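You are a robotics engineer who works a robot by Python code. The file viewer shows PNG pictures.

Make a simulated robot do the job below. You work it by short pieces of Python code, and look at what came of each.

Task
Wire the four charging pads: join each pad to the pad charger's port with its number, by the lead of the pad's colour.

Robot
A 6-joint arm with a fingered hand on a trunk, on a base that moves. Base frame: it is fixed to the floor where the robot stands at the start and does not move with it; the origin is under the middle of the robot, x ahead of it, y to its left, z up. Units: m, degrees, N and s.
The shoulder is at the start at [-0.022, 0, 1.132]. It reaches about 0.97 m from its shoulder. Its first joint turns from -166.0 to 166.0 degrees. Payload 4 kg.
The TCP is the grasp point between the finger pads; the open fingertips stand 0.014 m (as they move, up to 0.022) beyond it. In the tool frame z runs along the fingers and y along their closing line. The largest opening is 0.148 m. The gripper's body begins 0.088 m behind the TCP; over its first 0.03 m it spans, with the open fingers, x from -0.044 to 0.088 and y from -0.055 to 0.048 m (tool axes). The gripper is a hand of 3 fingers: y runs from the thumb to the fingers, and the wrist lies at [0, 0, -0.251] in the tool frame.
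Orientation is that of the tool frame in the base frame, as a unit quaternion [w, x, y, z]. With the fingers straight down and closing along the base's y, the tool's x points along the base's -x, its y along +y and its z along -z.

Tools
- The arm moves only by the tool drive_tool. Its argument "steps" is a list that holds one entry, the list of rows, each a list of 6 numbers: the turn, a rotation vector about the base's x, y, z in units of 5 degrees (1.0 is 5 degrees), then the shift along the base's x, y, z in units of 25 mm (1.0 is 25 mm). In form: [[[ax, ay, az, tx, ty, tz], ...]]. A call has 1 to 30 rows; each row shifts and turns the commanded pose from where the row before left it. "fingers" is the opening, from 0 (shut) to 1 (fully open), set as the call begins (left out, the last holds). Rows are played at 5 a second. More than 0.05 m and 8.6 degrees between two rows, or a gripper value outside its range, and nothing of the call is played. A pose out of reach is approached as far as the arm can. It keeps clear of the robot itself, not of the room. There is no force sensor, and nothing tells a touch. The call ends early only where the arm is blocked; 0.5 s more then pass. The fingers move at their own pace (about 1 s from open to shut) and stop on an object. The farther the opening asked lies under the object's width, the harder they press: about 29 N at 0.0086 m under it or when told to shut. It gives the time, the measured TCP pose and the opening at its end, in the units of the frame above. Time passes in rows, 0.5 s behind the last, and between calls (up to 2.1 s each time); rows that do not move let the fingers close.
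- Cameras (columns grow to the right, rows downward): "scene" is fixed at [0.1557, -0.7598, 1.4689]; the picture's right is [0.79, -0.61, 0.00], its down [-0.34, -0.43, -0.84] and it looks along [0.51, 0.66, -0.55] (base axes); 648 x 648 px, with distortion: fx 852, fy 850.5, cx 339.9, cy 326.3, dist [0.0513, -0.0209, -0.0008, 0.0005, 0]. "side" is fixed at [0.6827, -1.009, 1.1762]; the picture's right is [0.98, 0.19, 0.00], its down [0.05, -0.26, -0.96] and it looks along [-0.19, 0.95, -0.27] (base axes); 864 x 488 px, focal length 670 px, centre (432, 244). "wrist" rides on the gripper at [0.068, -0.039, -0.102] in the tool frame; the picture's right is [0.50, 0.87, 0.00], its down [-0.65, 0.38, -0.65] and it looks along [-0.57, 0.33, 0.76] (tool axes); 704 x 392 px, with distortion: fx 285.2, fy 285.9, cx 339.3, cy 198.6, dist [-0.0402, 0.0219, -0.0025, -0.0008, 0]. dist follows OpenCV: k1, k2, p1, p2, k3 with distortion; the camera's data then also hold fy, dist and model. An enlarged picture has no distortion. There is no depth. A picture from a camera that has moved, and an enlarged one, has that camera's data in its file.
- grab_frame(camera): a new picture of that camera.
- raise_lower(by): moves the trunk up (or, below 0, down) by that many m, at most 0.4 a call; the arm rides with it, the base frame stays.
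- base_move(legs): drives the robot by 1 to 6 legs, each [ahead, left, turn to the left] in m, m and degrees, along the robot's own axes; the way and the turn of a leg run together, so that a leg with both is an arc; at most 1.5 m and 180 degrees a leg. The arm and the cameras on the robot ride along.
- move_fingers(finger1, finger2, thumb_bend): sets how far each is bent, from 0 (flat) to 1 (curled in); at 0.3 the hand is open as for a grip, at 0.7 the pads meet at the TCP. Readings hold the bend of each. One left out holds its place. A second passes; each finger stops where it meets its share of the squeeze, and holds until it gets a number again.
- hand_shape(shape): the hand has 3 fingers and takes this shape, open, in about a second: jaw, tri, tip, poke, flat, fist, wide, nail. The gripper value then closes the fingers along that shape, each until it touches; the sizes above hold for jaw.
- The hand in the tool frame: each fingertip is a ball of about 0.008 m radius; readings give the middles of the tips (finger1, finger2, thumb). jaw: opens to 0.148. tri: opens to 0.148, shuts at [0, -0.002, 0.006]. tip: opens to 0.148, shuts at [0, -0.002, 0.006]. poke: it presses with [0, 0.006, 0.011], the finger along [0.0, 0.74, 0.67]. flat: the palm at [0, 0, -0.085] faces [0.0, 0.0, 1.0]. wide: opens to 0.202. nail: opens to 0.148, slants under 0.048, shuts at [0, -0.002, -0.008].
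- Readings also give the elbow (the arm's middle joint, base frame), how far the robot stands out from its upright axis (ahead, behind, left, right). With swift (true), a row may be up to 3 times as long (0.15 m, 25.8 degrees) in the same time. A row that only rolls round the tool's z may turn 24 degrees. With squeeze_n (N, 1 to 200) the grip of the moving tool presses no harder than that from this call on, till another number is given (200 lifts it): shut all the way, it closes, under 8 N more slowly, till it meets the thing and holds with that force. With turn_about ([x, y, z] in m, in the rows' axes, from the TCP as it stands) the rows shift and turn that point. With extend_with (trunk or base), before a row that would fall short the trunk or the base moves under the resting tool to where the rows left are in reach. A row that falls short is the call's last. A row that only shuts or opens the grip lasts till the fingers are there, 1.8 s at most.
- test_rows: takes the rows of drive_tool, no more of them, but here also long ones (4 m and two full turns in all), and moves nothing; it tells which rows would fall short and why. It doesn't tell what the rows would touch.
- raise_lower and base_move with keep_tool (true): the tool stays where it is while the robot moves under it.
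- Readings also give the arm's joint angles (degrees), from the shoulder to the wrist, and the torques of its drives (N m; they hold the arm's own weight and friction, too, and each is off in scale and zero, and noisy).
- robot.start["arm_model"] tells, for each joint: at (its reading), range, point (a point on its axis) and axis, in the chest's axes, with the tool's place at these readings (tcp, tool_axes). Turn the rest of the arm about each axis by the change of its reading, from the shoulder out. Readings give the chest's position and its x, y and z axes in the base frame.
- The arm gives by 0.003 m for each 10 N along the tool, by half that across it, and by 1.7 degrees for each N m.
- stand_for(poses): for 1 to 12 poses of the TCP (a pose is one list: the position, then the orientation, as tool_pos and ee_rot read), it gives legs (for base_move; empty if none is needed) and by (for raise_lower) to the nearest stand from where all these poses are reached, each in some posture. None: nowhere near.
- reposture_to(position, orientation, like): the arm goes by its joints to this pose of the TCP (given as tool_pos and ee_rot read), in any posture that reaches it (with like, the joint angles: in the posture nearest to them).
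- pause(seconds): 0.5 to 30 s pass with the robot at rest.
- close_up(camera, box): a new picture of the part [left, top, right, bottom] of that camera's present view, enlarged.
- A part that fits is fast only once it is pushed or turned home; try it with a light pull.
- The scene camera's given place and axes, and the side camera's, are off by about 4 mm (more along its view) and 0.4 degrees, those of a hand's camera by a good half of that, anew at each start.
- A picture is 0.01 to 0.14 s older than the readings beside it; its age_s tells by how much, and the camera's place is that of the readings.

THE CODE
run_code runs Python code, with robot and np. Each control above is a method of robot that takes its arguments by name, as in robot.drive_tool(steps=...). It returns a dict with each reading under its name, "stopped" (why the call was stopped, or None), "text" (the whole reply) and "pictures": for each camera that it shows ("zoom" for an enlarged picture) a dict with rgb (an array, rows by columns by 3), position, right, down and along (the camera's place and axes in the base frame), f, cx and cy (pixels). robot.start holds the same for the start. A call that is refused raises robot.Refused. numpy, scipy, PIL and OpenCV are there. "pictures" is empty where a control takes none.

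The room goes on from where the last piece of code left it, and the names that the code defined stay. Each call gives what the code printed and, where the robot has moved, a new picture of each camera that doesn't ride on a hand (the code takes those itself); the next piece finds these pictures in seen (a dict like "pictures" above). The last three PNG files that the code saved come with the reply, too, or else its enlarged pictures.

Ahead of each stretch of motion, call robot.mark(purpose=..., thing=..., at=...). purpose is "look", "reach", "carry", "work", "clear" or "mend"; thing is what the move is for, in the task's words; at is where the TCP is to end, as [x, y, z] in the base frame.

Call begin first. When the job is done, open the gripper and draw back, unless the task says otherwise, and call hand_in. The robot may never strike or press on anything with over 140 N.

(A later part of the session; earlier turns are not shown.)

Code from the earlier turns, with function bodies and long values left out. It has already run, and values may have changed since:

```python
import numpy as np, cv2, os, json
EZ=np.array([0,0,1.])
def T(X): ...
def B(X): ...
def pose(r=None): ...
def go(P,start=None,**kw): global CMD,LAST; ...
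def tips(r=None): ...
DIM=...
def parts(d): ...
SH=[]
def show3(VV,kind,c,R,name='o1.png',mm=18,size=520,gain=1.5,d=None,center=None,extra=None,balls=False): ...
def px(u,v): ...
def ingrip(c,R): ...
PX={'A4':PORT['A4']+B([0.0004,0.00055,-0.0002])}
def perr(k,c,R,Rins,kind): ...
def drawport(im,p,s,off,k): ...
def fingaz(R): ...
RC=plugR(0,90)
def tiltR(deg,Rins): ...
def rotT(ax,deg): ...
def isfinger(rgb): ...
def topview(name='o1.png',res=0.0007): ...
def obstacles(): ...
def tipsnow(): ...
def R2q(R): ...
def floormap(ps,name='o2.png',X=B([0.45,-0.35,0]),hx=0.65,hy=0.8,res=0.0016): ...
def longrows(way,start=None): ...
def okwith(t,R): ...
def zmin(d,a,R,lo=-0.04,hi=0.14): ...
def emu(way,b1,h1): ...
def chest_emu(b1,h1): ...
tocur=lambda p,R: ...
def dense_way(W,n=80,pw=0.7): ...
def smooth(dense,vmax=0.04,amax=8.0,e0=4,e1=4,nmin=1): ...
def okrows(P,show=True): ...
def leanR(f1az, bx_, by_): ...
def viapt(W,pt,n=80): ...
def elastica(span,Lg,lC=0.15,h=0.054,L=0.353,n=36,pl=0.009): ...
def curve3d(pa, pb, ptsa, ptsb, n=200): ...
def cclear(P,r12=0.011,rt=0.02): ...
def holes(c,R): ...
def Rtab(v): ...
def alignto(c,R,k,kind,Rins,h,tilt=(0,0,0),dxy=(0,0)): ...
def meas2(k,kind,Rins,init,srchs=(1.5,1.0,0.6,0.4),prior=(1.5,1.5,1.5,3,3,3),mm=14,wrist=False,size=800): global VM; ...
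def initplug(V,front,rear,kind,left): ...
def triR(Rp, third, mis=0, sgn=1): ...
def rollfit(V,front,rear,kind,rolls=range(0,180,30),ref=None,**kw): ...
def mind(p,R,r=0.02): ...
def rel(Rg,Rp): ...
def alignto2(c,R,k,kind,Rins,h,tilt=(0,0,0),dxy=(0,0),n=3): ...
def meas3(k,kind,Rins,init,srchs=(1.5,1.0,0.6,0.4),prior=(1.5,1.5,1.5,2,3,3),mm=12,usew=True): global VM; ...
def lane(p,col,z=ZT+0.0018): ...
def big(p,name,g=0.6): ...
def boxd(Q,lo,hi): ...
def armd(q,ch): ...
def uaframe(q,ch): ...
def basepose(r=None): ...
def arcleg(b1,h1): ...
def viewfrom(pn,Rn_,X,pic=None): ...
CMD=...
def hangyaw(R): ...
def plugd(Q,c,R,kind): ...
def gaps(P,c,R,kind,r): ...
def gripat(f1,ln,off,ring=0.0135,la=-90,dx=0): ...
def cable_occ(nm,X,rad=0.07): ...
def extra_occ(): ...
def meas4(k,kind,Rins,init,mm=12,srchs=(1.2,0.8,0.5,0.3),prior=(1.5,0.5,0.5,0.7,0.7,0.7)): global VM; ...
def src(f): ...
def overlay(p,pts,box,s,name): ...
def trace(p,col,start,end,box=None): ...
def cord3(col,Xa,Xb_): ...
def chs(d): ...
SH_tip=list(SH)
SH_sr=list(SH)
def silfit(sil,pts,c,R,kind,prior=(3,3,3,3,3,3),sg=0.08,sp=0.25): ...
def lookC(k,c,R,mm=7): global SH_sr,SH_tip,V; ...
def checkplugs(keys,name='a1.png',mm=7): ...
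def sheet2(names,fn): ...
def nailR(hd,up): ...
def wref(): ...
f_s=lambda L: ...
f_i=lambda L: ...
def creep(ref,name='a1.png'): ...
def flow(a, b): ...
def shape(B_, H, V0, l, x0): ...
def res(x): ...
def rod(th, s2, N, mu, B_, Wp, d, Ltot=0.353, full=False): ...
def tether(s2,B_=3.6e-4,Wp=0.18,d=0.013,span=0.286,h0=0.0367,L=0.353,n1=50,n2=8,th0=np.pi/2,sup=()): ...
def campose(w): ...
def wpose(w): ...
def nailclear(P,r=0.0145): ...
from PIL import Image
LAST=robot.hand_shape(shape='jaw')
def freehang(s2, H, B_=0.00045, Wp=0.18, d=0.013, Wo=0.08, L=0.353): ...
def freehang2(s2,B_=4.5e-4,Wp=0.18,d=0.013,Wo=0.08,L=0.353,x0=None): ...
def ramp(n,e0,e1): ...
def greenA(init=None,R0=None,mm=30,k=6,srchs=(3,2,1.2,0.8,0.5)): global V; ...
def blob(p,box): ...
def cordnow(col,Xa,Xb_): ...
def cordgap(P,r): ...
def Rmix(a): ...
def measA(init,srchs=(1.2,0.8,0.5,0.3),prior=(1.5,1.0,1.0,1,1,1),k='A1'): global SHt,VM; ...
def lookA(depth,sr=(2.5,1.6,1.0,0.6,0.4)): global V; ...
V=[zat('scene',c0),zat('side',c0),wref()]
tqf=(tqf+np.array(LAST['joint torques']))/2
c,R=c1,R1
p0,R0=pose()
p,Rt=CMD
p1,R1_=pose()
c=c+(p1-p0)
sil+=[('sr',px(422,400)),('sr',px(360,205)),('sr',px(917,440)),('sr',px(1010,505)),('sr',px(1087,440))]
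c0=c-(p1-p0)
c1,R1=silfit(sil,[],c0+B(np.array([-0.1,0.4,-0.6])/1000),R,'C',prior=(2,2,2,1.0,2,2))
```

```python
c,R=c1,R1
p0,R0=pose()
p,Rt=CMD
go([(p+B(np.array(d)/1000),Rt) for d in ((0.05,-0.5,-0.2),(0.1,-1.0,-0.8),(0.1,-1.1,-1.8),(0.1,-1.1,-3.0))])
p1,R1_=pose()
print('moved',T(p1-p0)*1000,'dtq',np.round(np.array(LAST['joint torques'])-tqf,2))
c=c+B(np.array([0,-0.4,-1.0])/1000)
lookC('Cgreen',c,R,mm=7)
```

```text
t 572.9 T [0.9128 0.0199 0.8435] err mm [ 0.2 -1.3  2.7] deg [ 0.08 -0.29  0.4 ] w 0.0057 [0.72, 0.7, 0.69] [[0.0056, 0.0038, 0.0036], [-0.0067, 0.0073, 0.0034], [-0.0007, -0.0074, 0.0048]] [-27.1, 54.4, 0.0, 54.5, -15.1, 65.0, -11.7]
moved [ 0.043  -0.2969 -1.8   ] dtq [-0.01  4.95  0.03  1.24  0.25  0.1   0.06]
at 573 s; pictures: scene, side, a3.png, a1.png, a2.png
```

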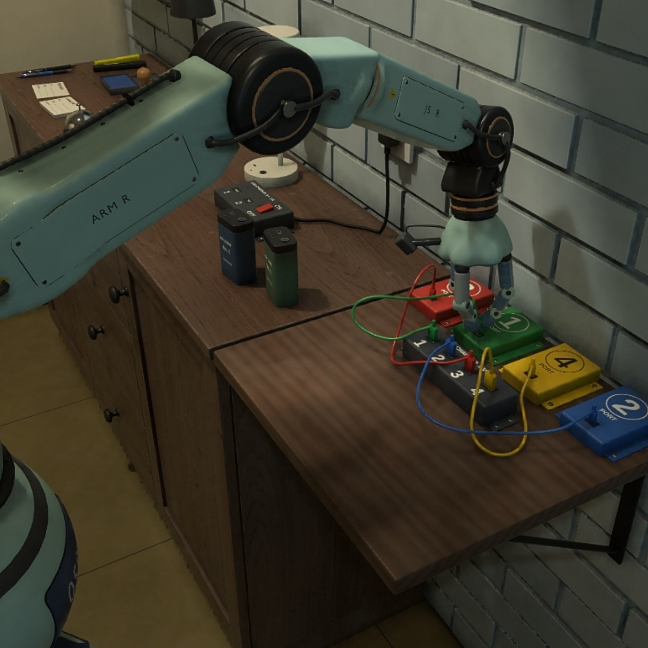

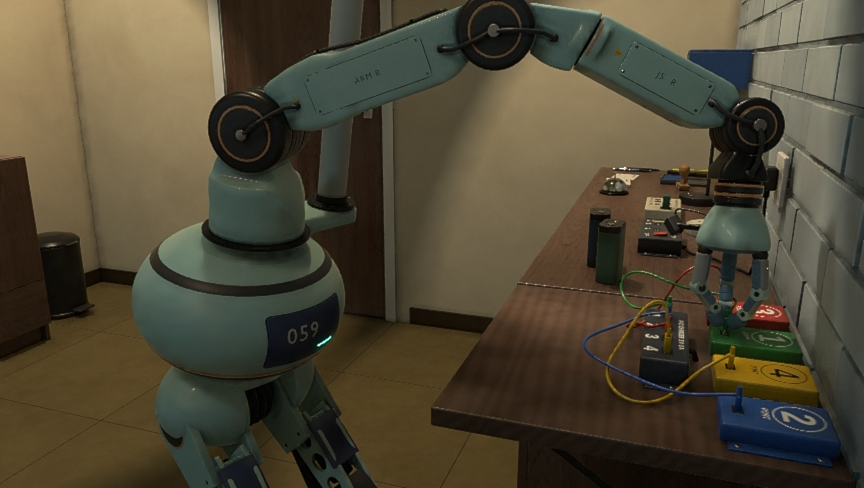

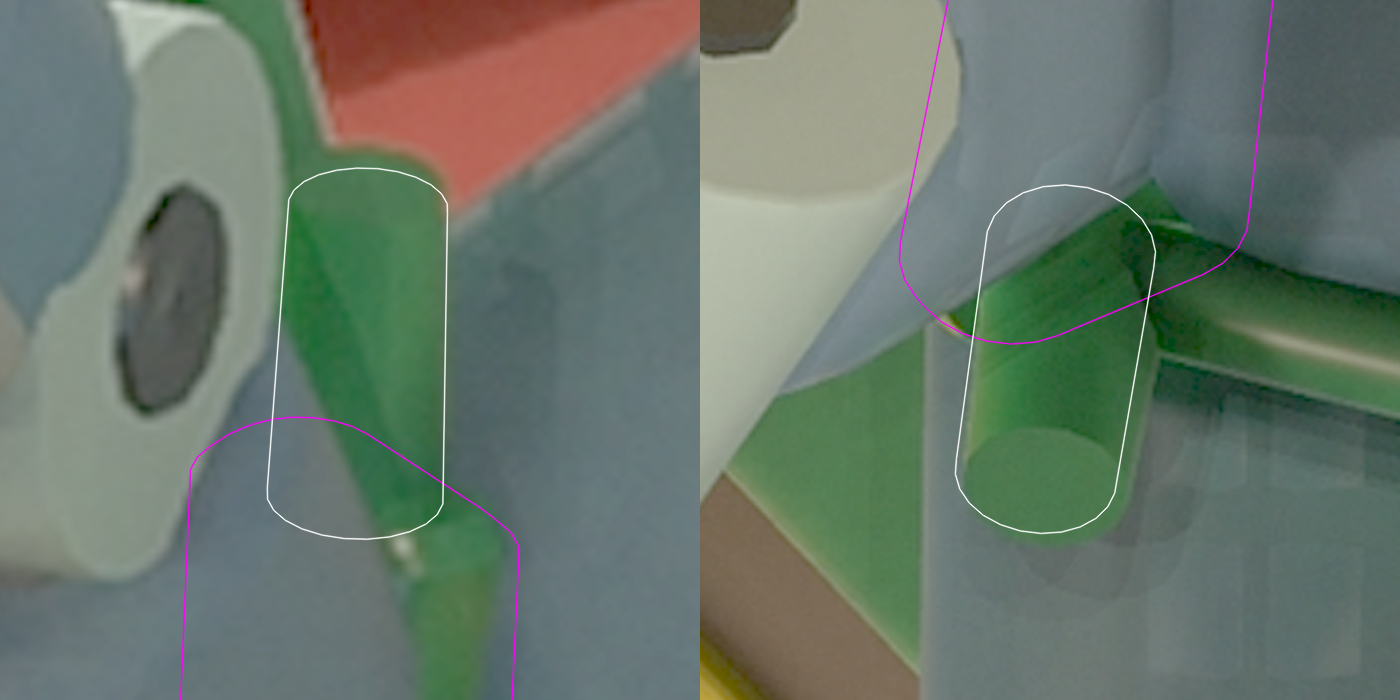

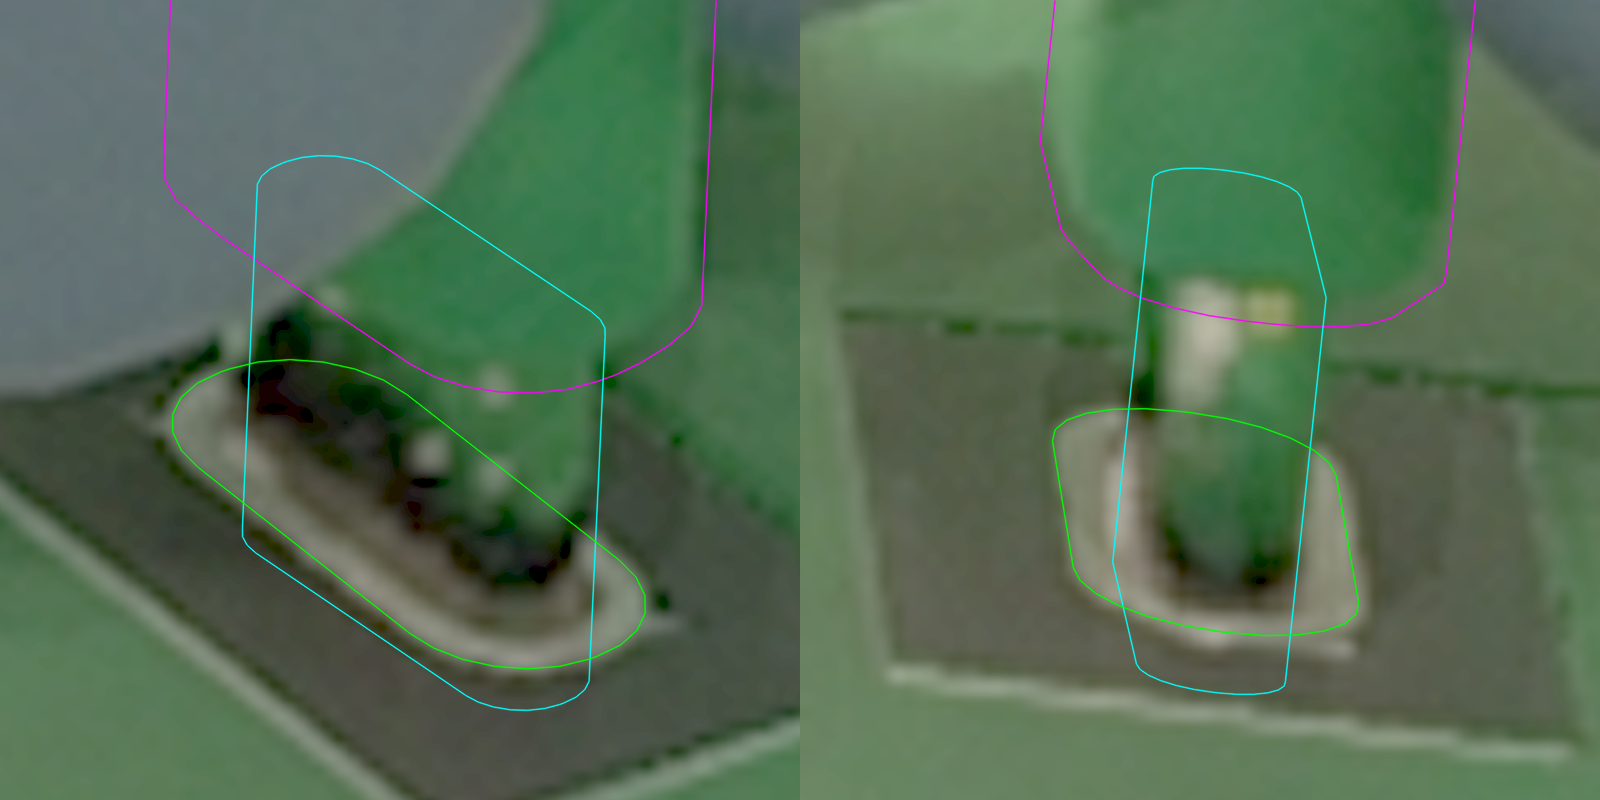

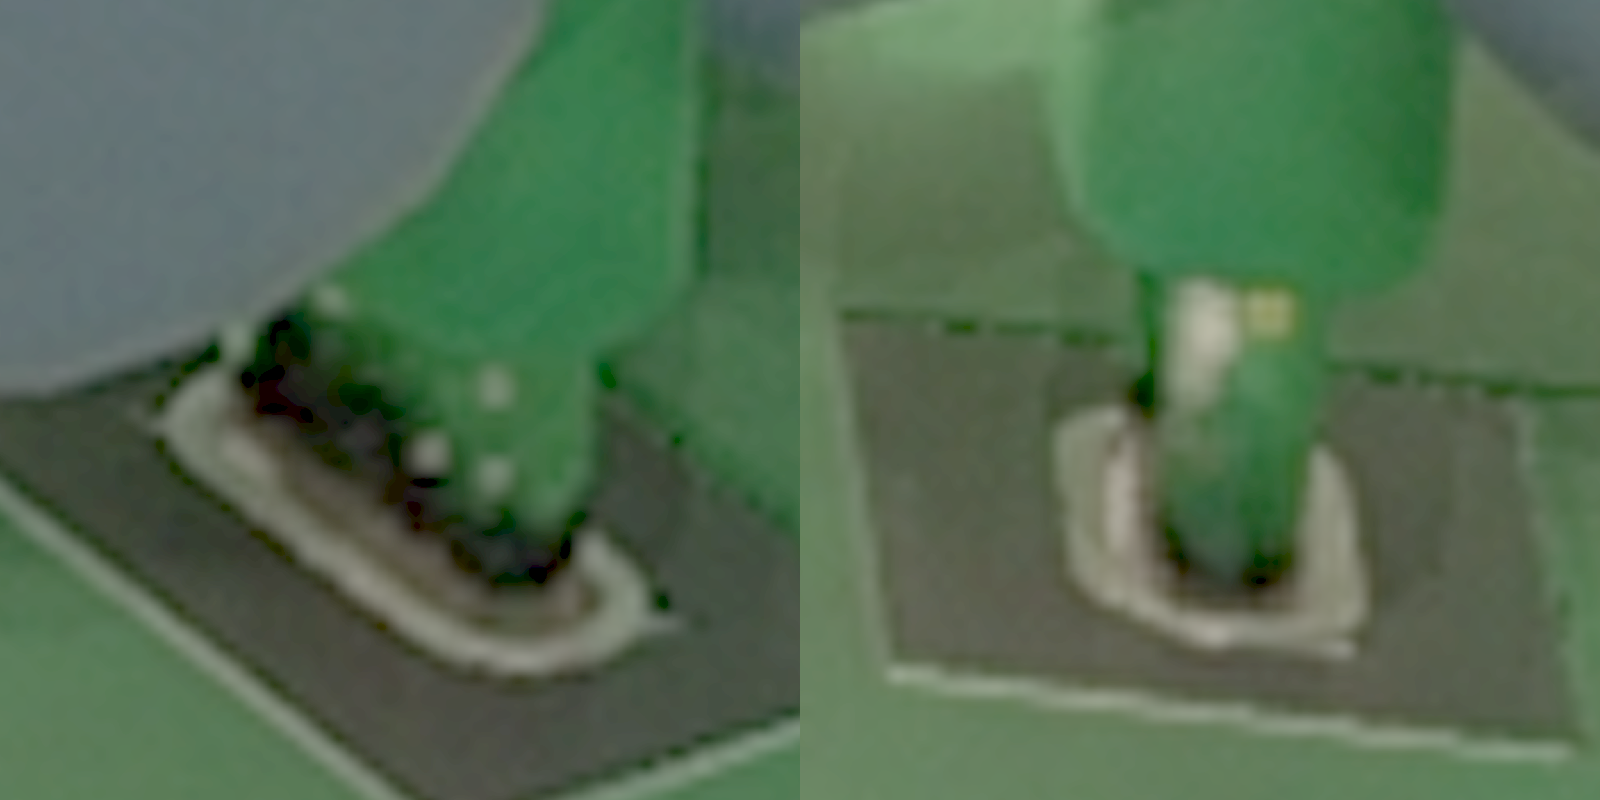

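```python
SH[:]=SH_tip
sil=[('metal',px(597,420)),('metal',px(590,490)),('metal',px(234,380)),('metal',px(1140,320)),('metal',px(1328,330)),('metal',px(1300,520)),
     ('body',px(693,230)),('body',px(700,60)),('body',px(1456,80)),('body',px(1360,296)),('body',px(1200,281)),('body',px(540,358))]
SH[:]=SH_sr
sil+=[('sr',px(447,350)),('sr',px(380,149)),('sr',px(965,480)),('sr',px(1060,546)),('sr',px(1134,480))]
c1,R1=silfit(sil,[],c+B(np.array([0,0.3,0.5])/1000),R,'C',prior=(2,2,2,1.0,2,2))
perr('Cgreen',c1,R1,RC,'C')
show3(V[:2],'C',c1,R1,mm=7,size=800,center=PX['Cgreen']+EZ*0.002,gain=2.3,name='a1.png',extra=lambda im,p,s,off:drawport(im,p,s,off,'Cgreen'))
ingrip(c1,R1)
print(T(tips()))
```

```text
silfit [0.9149 0.0147 0.8277] res [ 1.5  0.8  0.8 -0.6  1.3 -0.  -0.6 -1.1 -2.7  0.2 -0.1 -0.3  1.  -0.4  0.9  0.1  1.3] sd [0.04 0.07 0.04 0.56 0.15 0.22]
tip minus port mm [ 0.04 -0.04 -1.28] turn off deg [-4.2 -0.2 -0.1]
balls in plug frame (fwd,left,up) mm [[-12.0, 10.4, -1.2], [-13.0, 1.1, 7.5], [-11.8, -0.4, -8.3]] tool z in plug [ 0.996 -0.092 -0.005] tool x [ 0.08   0.885 -0.458]
[[0.9136 0.0259 0.8388]
 [0.9223 0.0167 0.8406]
 [0.9065 0.0151 0.8394]]
at 573 s; pictures: a1.png
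```

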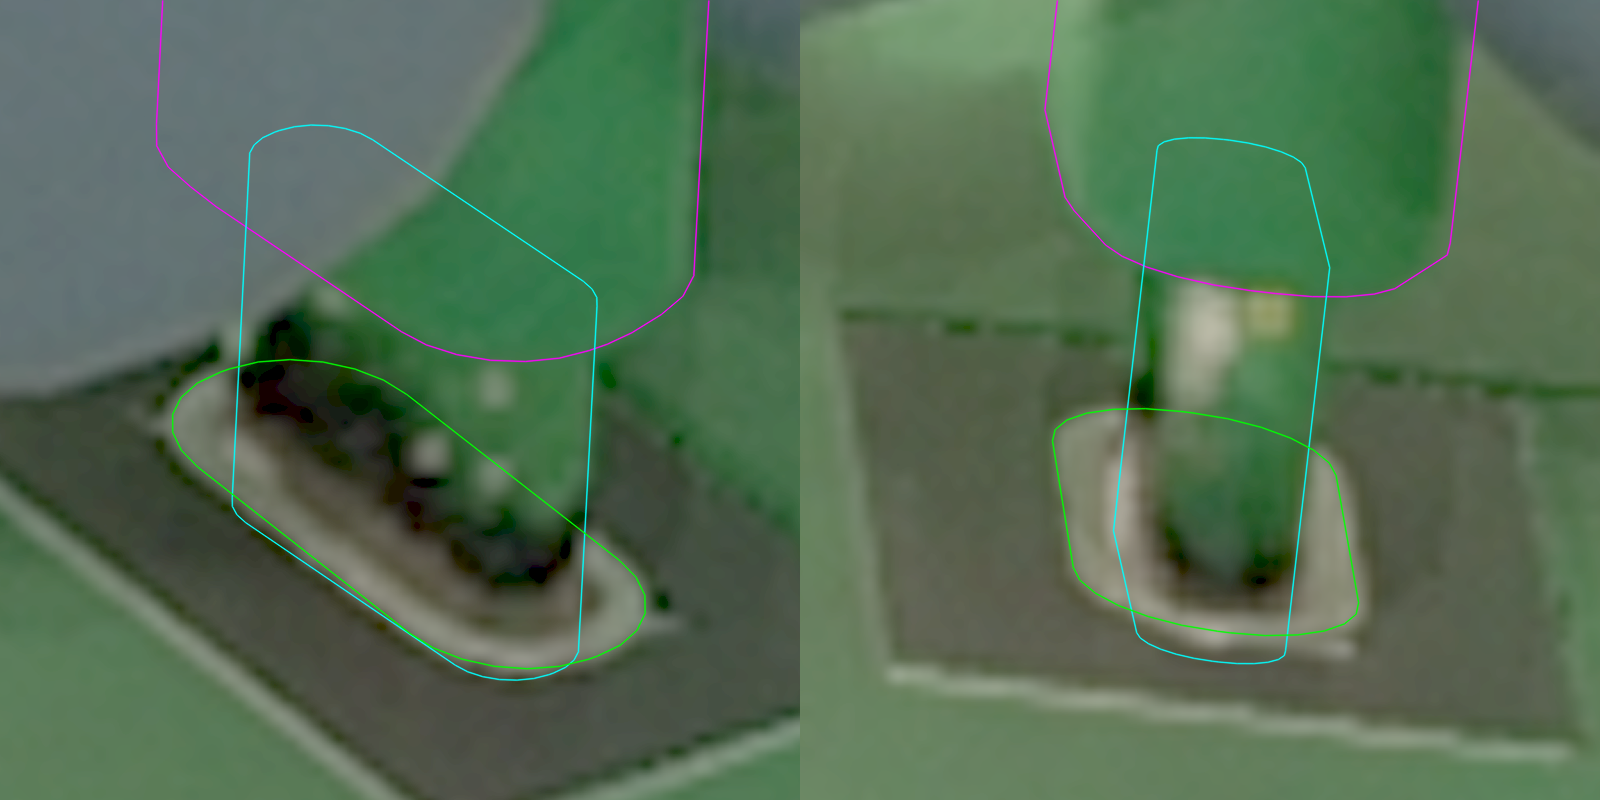

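```python
c,R=c1,R1
p0,R0=pose()
p,Rt=CMD
go([(p+B(np.array(d)/1000),Rt) for d in ((0.0,-0.5,-0.3),(0.0,-1.0,-1.0),(0.0,-1.1,-2.2),(0.0,-1.1,-3.6))])
p1,R1_=pose()
print('moved',T(p1-p0)*1000,'dtq',np.round(np.array(LAST['joint torques'])-tqf,2))
c=c+B(np.array([0,-0.3,-1.6])/1000)
lookC('Cgreen',c,R,mm=7)
```

```text
t 574.0 T [0.9131 0.0186 0.8419] err mm [ 0.5 -1.4  4.7] deg [ 0.08 -0.3   0.31] w 0.0058 [0.72, 0.7, 0.69] [[0.0063, 0.0018, 0.002], [-0.0067, 0.0073, 0.0034], [-0.0007, -0.0074, 0.0048]] [-26.9, 54.5, 0.0, 54.6, -15.1, 64.7, -11.8]
moved [ 0.2855 -1.2722 -1.6   ] dtq [ 1.24  6.86  0.16  2.49  0.05 -0.02  0.05]
at 574 s; pictures: scene, side, a3.png, a1.png, a2.png
```

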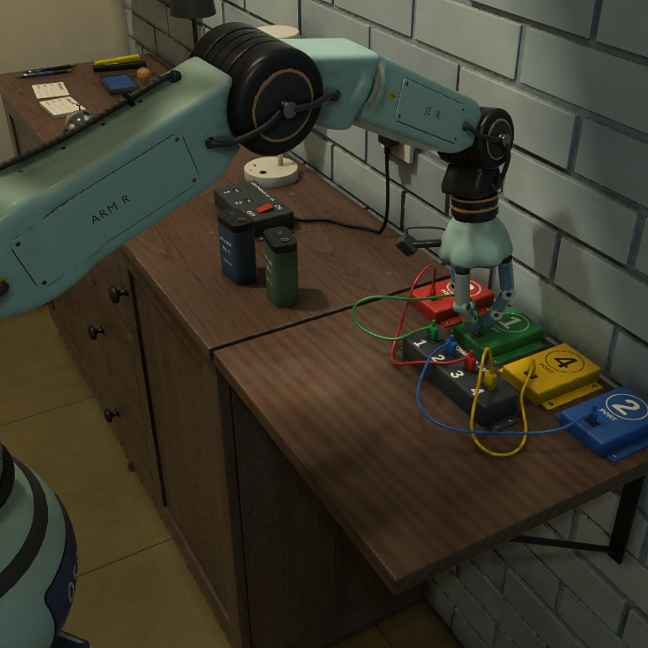

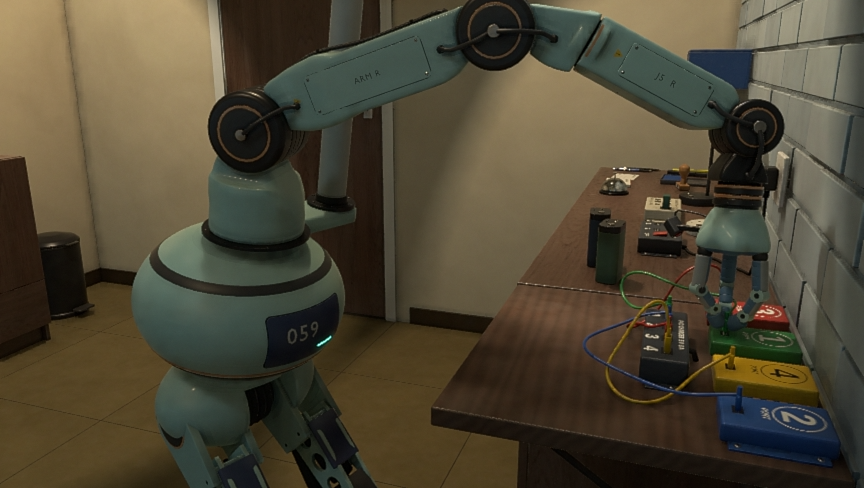

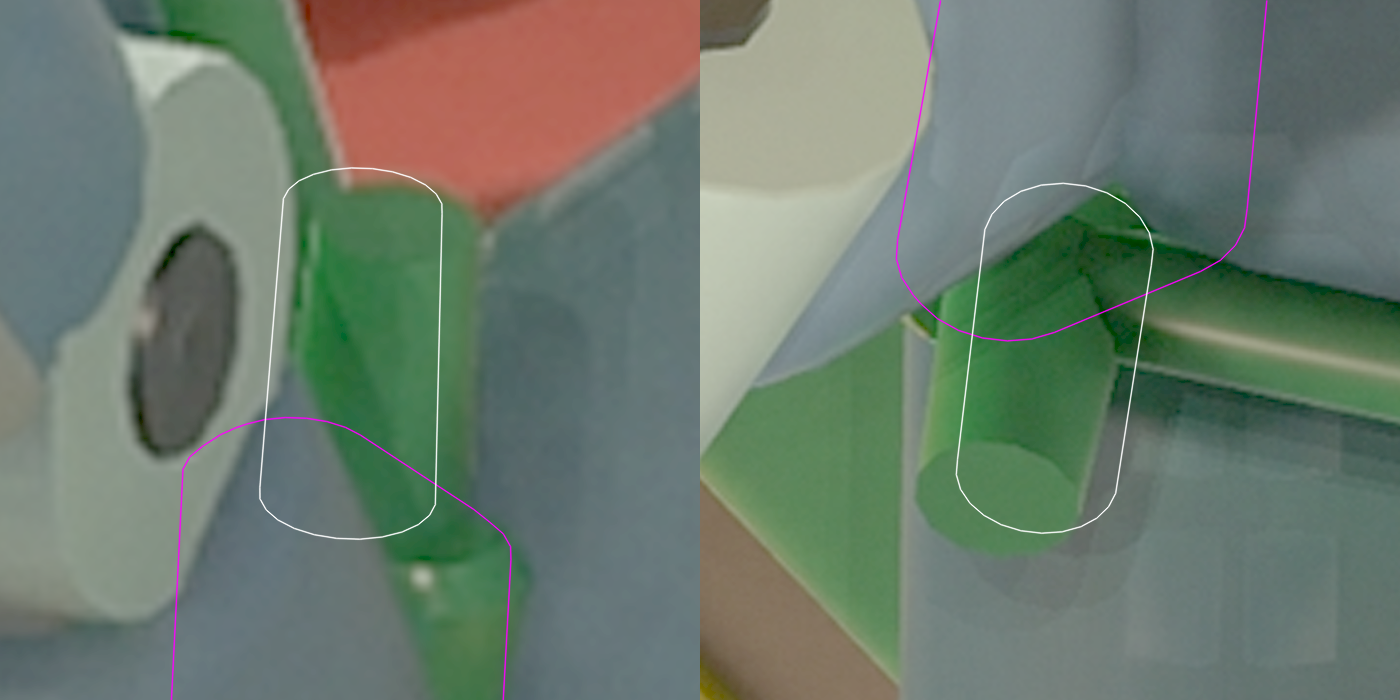

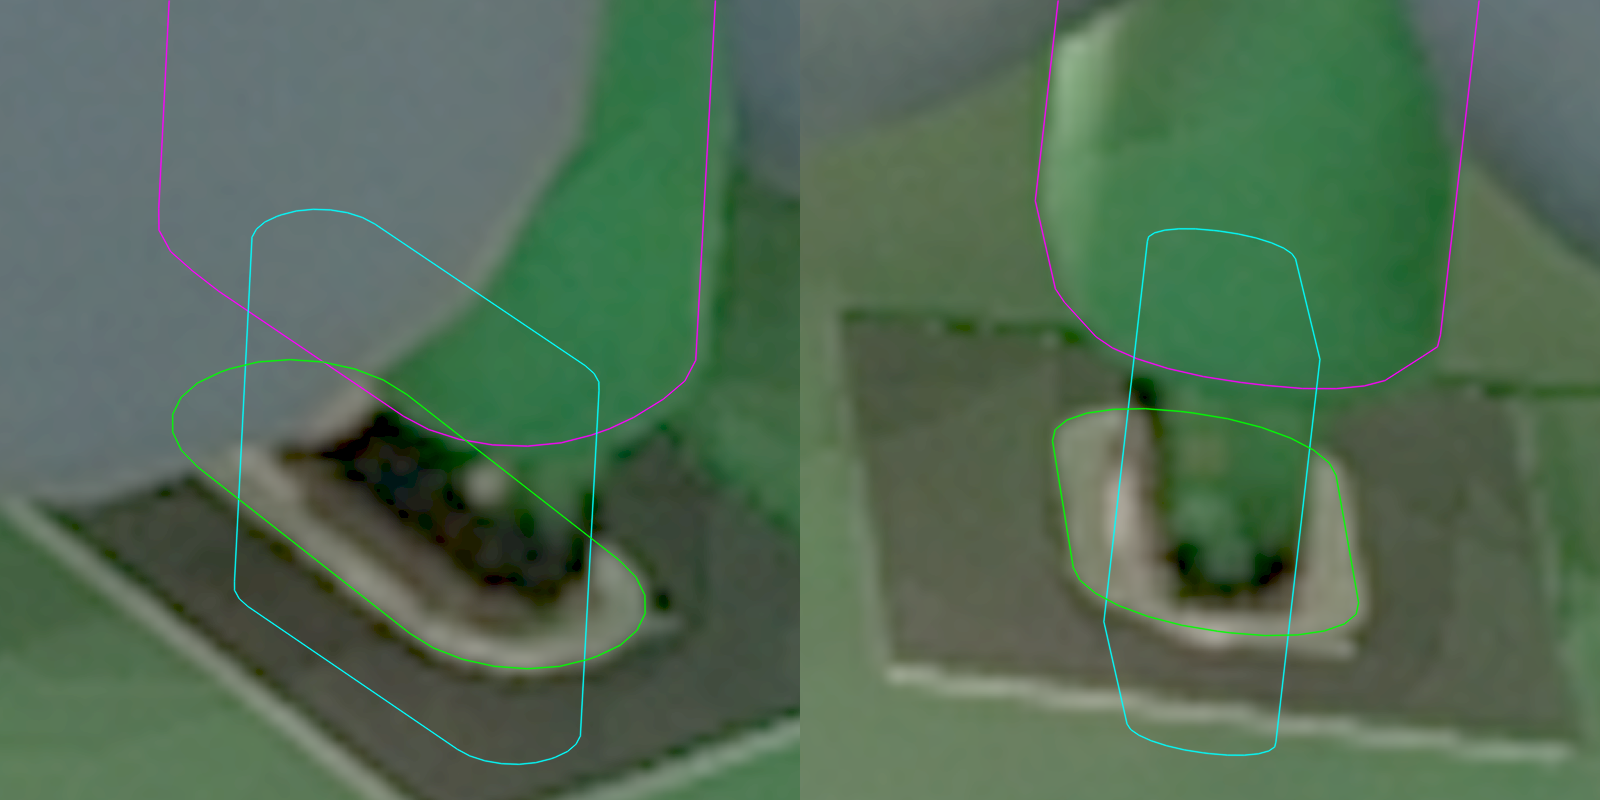

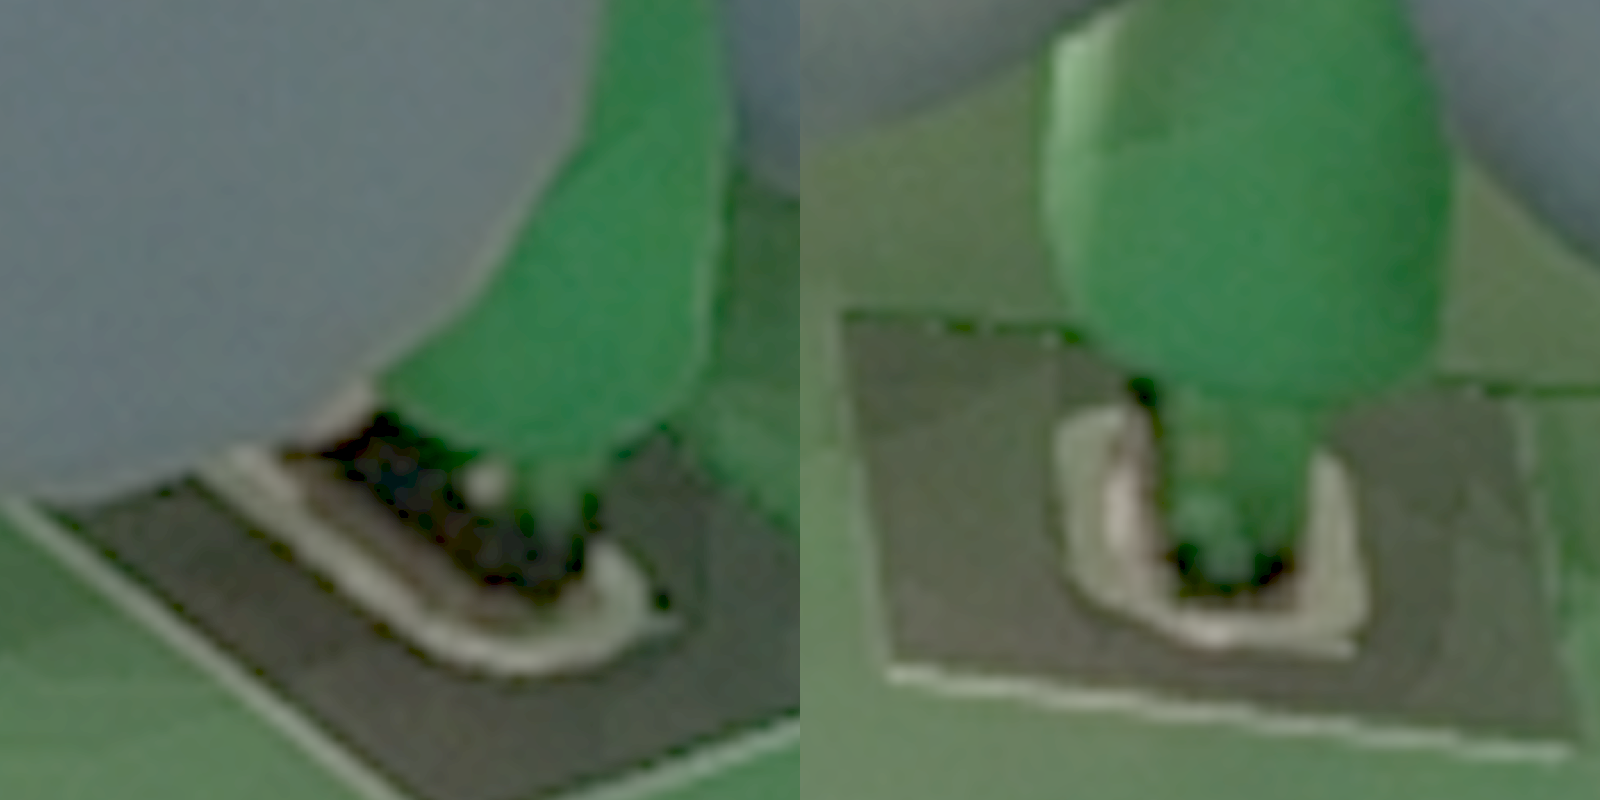

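```python
SH[:]=SH_tip
sil=[('body',px(712,330)),('body',px(726,180)),('body',px(1455,200)),('body',px(1441,340)),('body',px(1350,400)),('body',px(1200,388)),('body',px(540,457)),('body',px(1043,170)),('metal',px(1303,520))]
SH[:]=SH_sr
sil+=[('sr',px(474,400)),('sr',px(400,184)),('sr',px(917,490)),('sr',px(1005,555)),('sr',px(1083,490))]
c1,R1=silfit(sil,[],c,R,'C',prior=(2,2,2,1.0,2,2))
perr('Cgreen',c1,R1,RC,'C')
show3(V[:2],'C',c1,R1,mm=7,size=800,center=PX['Cgreen']+EZ*0.002,gain=2.3,name='a1.png',extra=lambda im,p,s,off:drawport(im,p,s,off,'Cgreen'))
ingrip(c1,R1)
print(T(tips()))
show3(V[:2],None,c1,R1,mm=24,size=800,center=PX['Cgreen']+EZ*0.010,gain=2.3,name='a2.png')
```

```text
silfit [0.9149 0.0141 0.8262] res [ 0.1 -0.1 -1.2 -0.2 -0.1 -0.1 -0.5 -0.2  0.7  0.7 -0.4  0.4 -0.4  0.6] sd [0.05 0.12 0.04 0.71 0.17 0.33]
tip minus port mm [-0.03 -0.31 -2.8 ] turn off deg [-1.5  0.5 -0.3]
balls in plug frame (fwd,left,up) mm [[-12.9, 10.2, -3.2], [-12.9, 1.1, 7.6], [-11.6, -0.5, -8.2]] tool z in plug [ 0.99  -0.139  0.007] tool x [ 0.126  0.879 -0.46 ]
[[0.9118 0.0246 0.8389]
 [0.9226 0.0154 0.839 ]
 [0.9068 0.0139 0.8378]]
at 574 s; pictures: a1.png, a2.png
```

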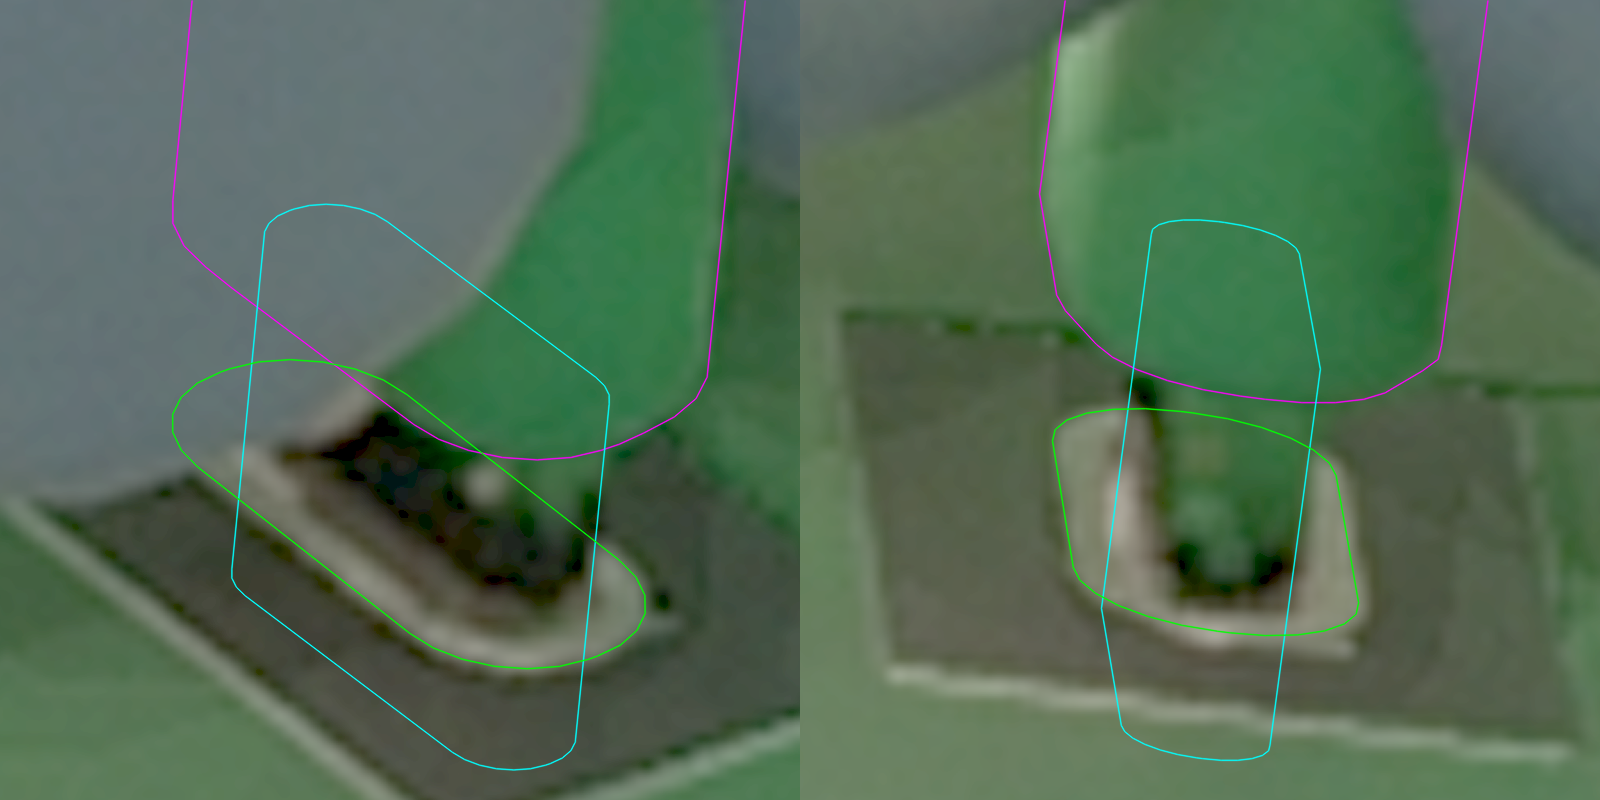

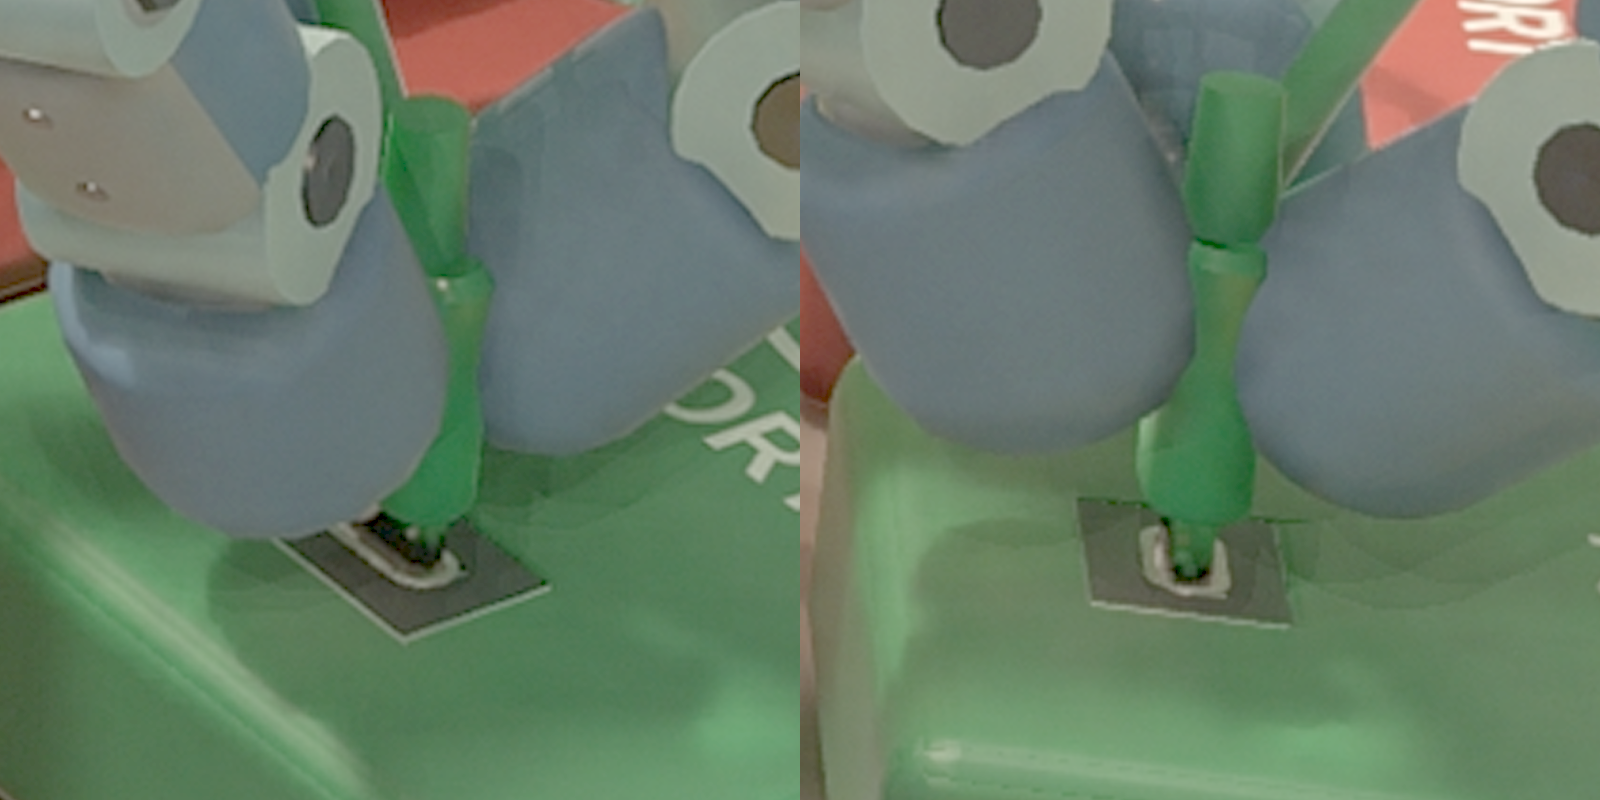

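```python
c,R=c1,R1
p0,R0=pose()
p,Rt=CMD
go([(p+B(np.array(d)/1000),Rt) for d in ((0.0,-0.1,-1.0),(0.0,-0.2,-2.4),(-0.05,-0.2,-3.9),(-0.1,-0.2,-5.2),(-0.1,-0.2,-6.0))])
p1,R1_=pose()
print('moved',T(p1-p0)*1000,'dtq',np.round(np.array(LAST['joint torques'])-tqf,2))
c=PX['Cgreen'].copy();R=RC.copy()
lookC('Cgreen',c,R,mm=9)
```

```text
t 575.1 T [0.9122 0.0199 0.837 ] err mm [-0.3  0.   5.8] deg [ 0.08 -0.3   0.31] w 0.0061 [0.72, 0.7, 0.69] [[0.0041, 0.0032, 0.002], [-0.0058, 0.0071, 0.004], [0.0002, -0.0057, 0.0034]] [-26.9, 54.9, 0.0, 54.6, -15.2, 64.3, -11.7]
moved [-0.8936  1.2851 -4.9   ] dtq [ 1.68  8.08 -0.07  3.32  0.07 -0.16  0.05]
at 575 s; pictures: scene, side, a3.png, a1.png, a2.png
```

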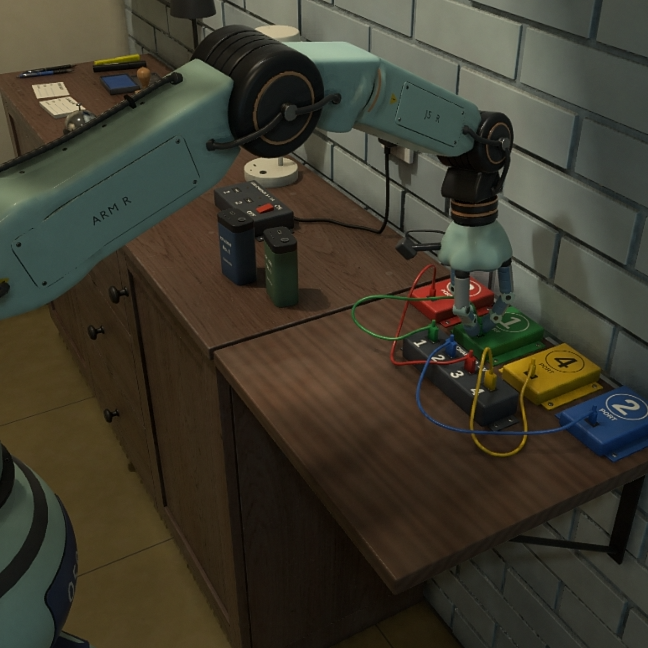

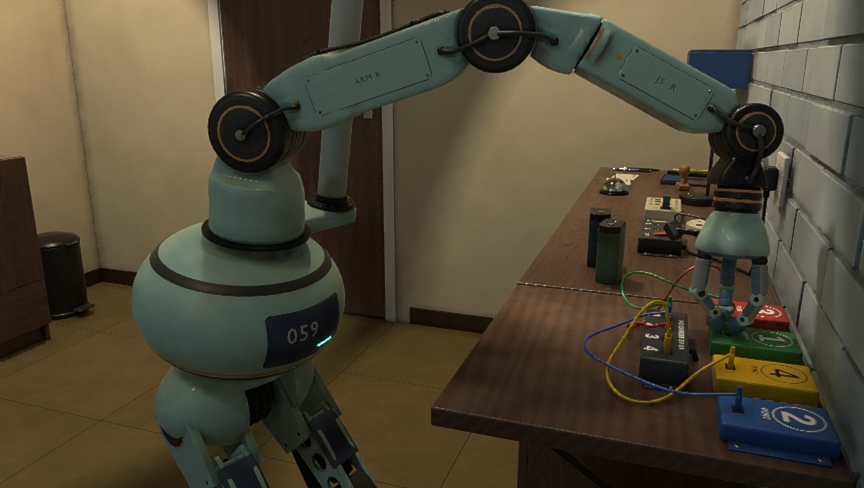

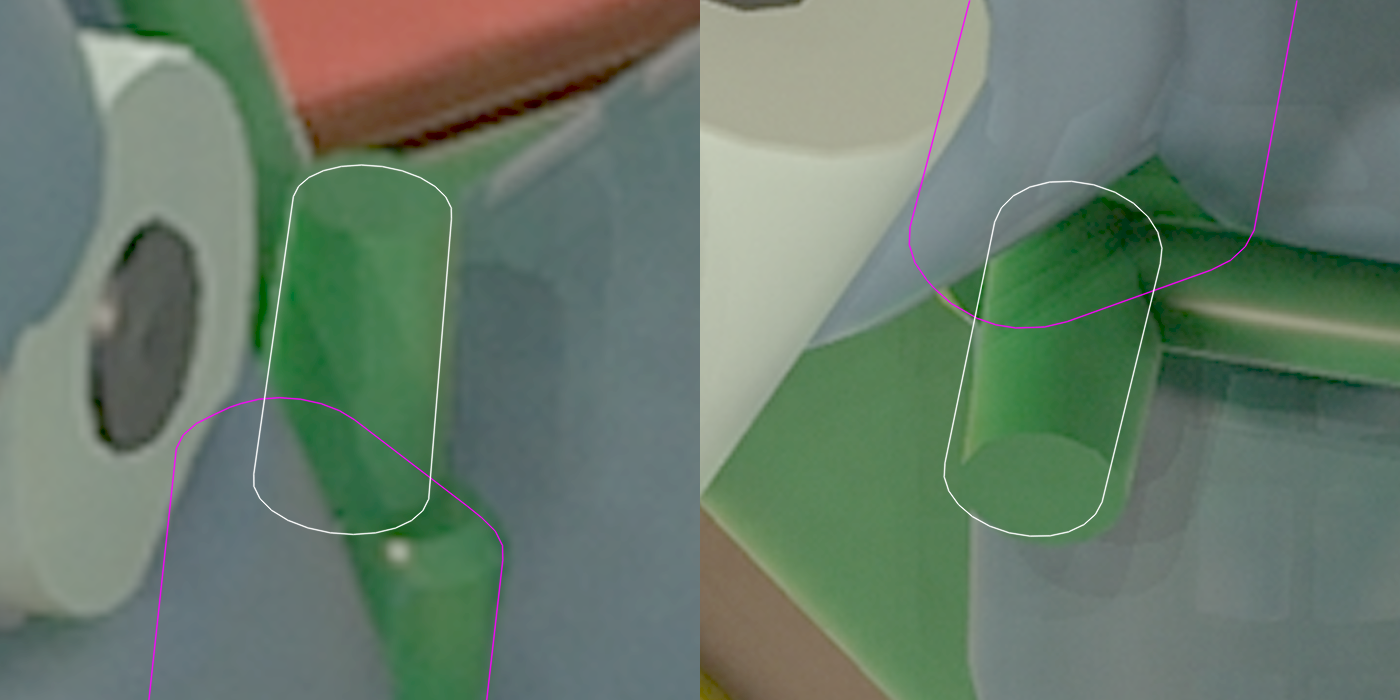

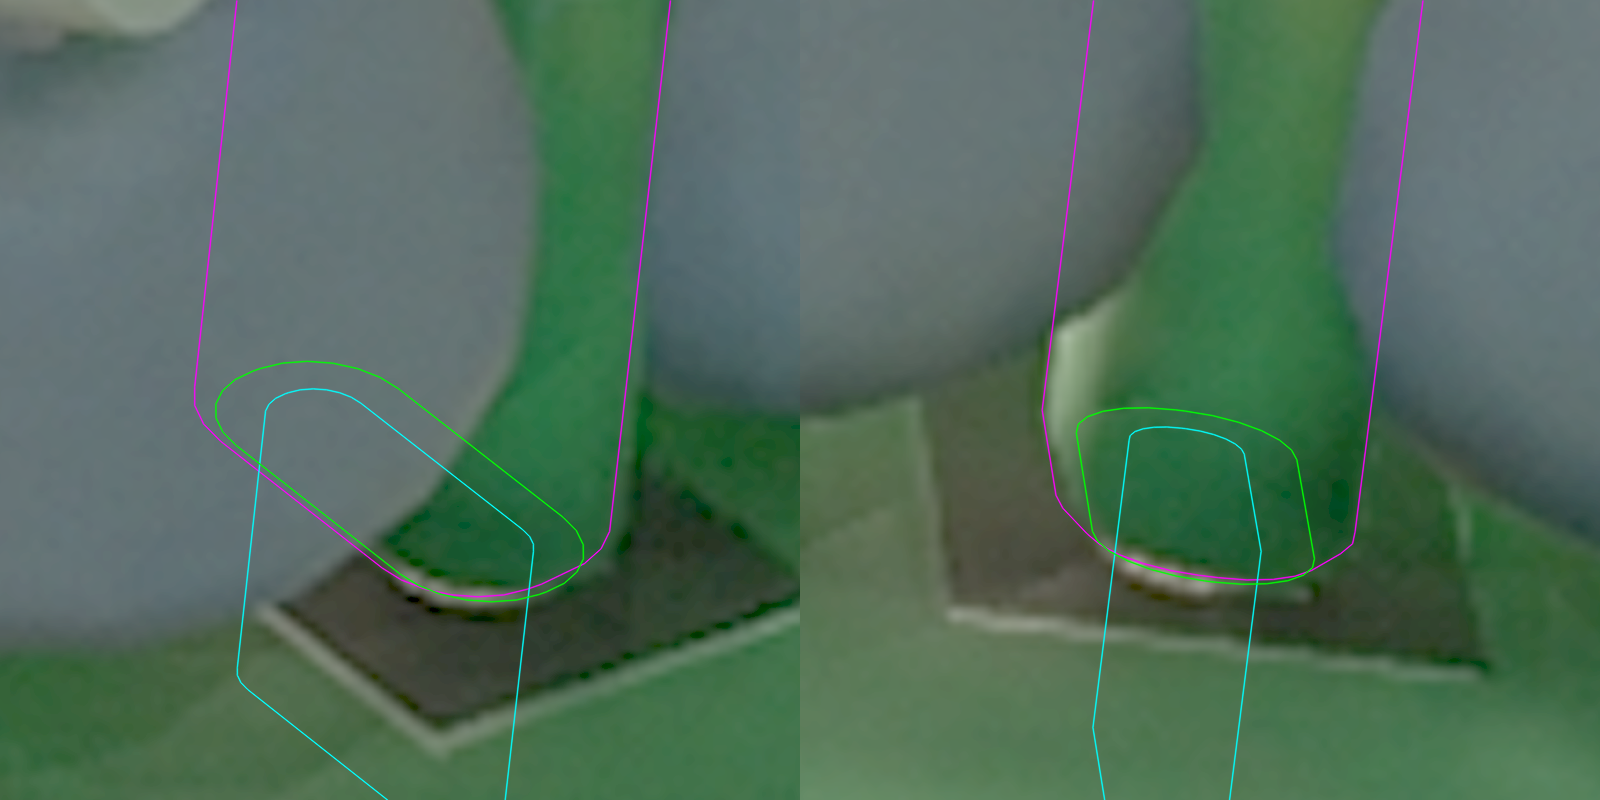

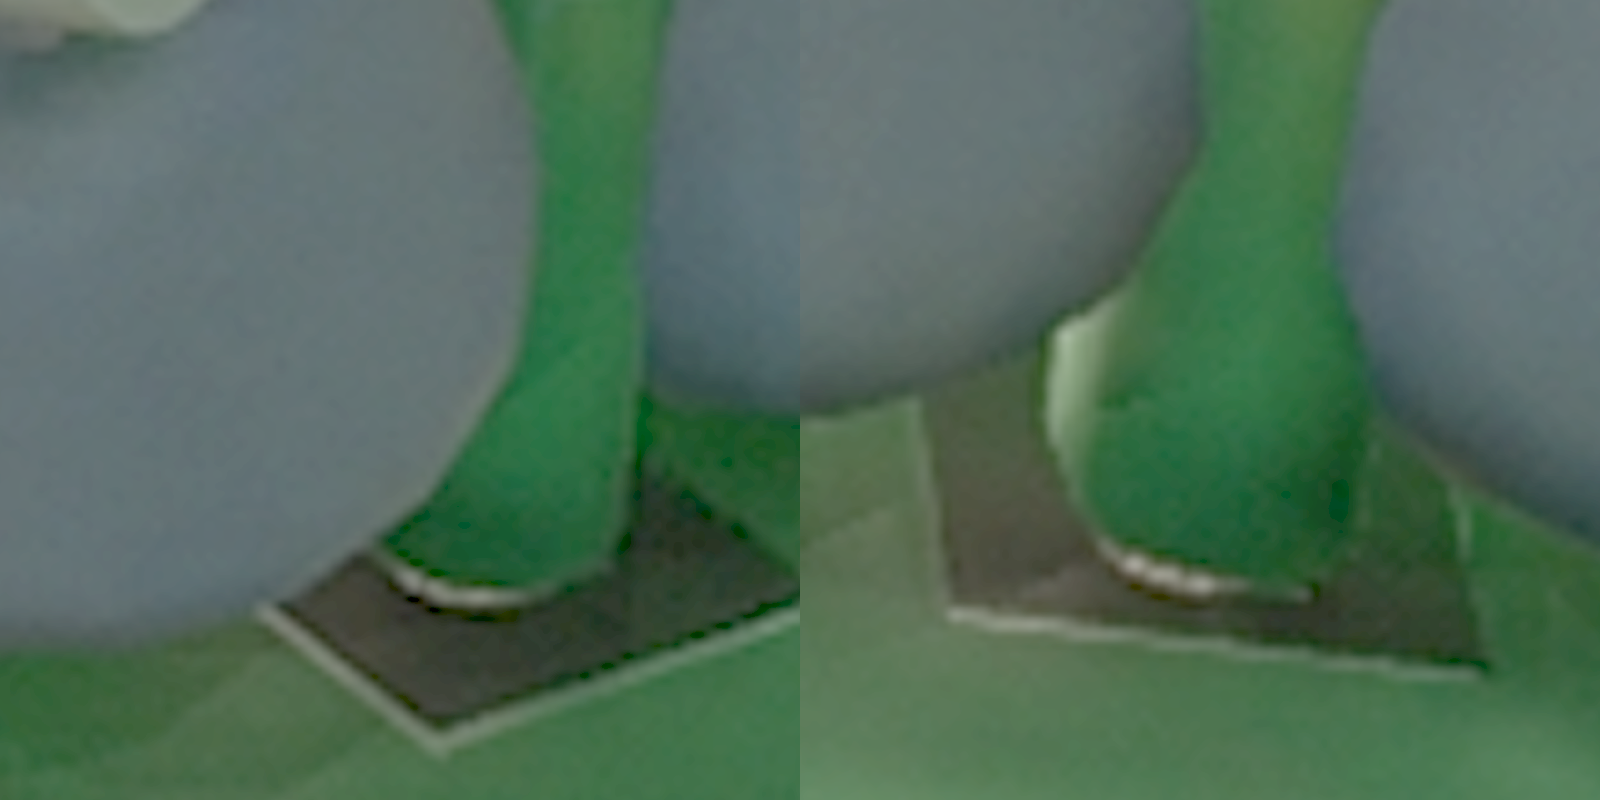

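```python
a_before=np.array(Image.open('a2.png'))
p0,R0=pose()
p,Rt=CMD
go([(p+B(np.array(d)/1000),Rt) for d in ((0.0,0,-1.0),(0.0,0,-2.0))])
p1,R1_=pose()
print('moved',T(p1-p0)*1000,'dtq',np.round(np.array(LAST['joint torques'])-tqf,2))
lookC('Cgreen',c,R,mm=9)
```

```text
t 575.6 T [0.9121 0.0198 0.8366] err mm [-0.3 -0.1  7.4] deg [ 0.18 -0.35  0.31] w 0.0061 [0.72, 0.7, 0.69] [[0.0041, 0.0032, 0.002], [-0.0058, 0.0071, 0.004], [0.0002, -0.0057, 0.0034]] [-26.9, 55.0, 0.0, 54.6, -15.2, 64.2, -11.7]
moved [-0.0846 -0.1133 -0.4   ] dtq [ 1.3   8.92 -0.07  3.68  0.17 -0.01  0.04]
at 576 s; pictures: scene, side, a3.png, a1.png, a2.png
```

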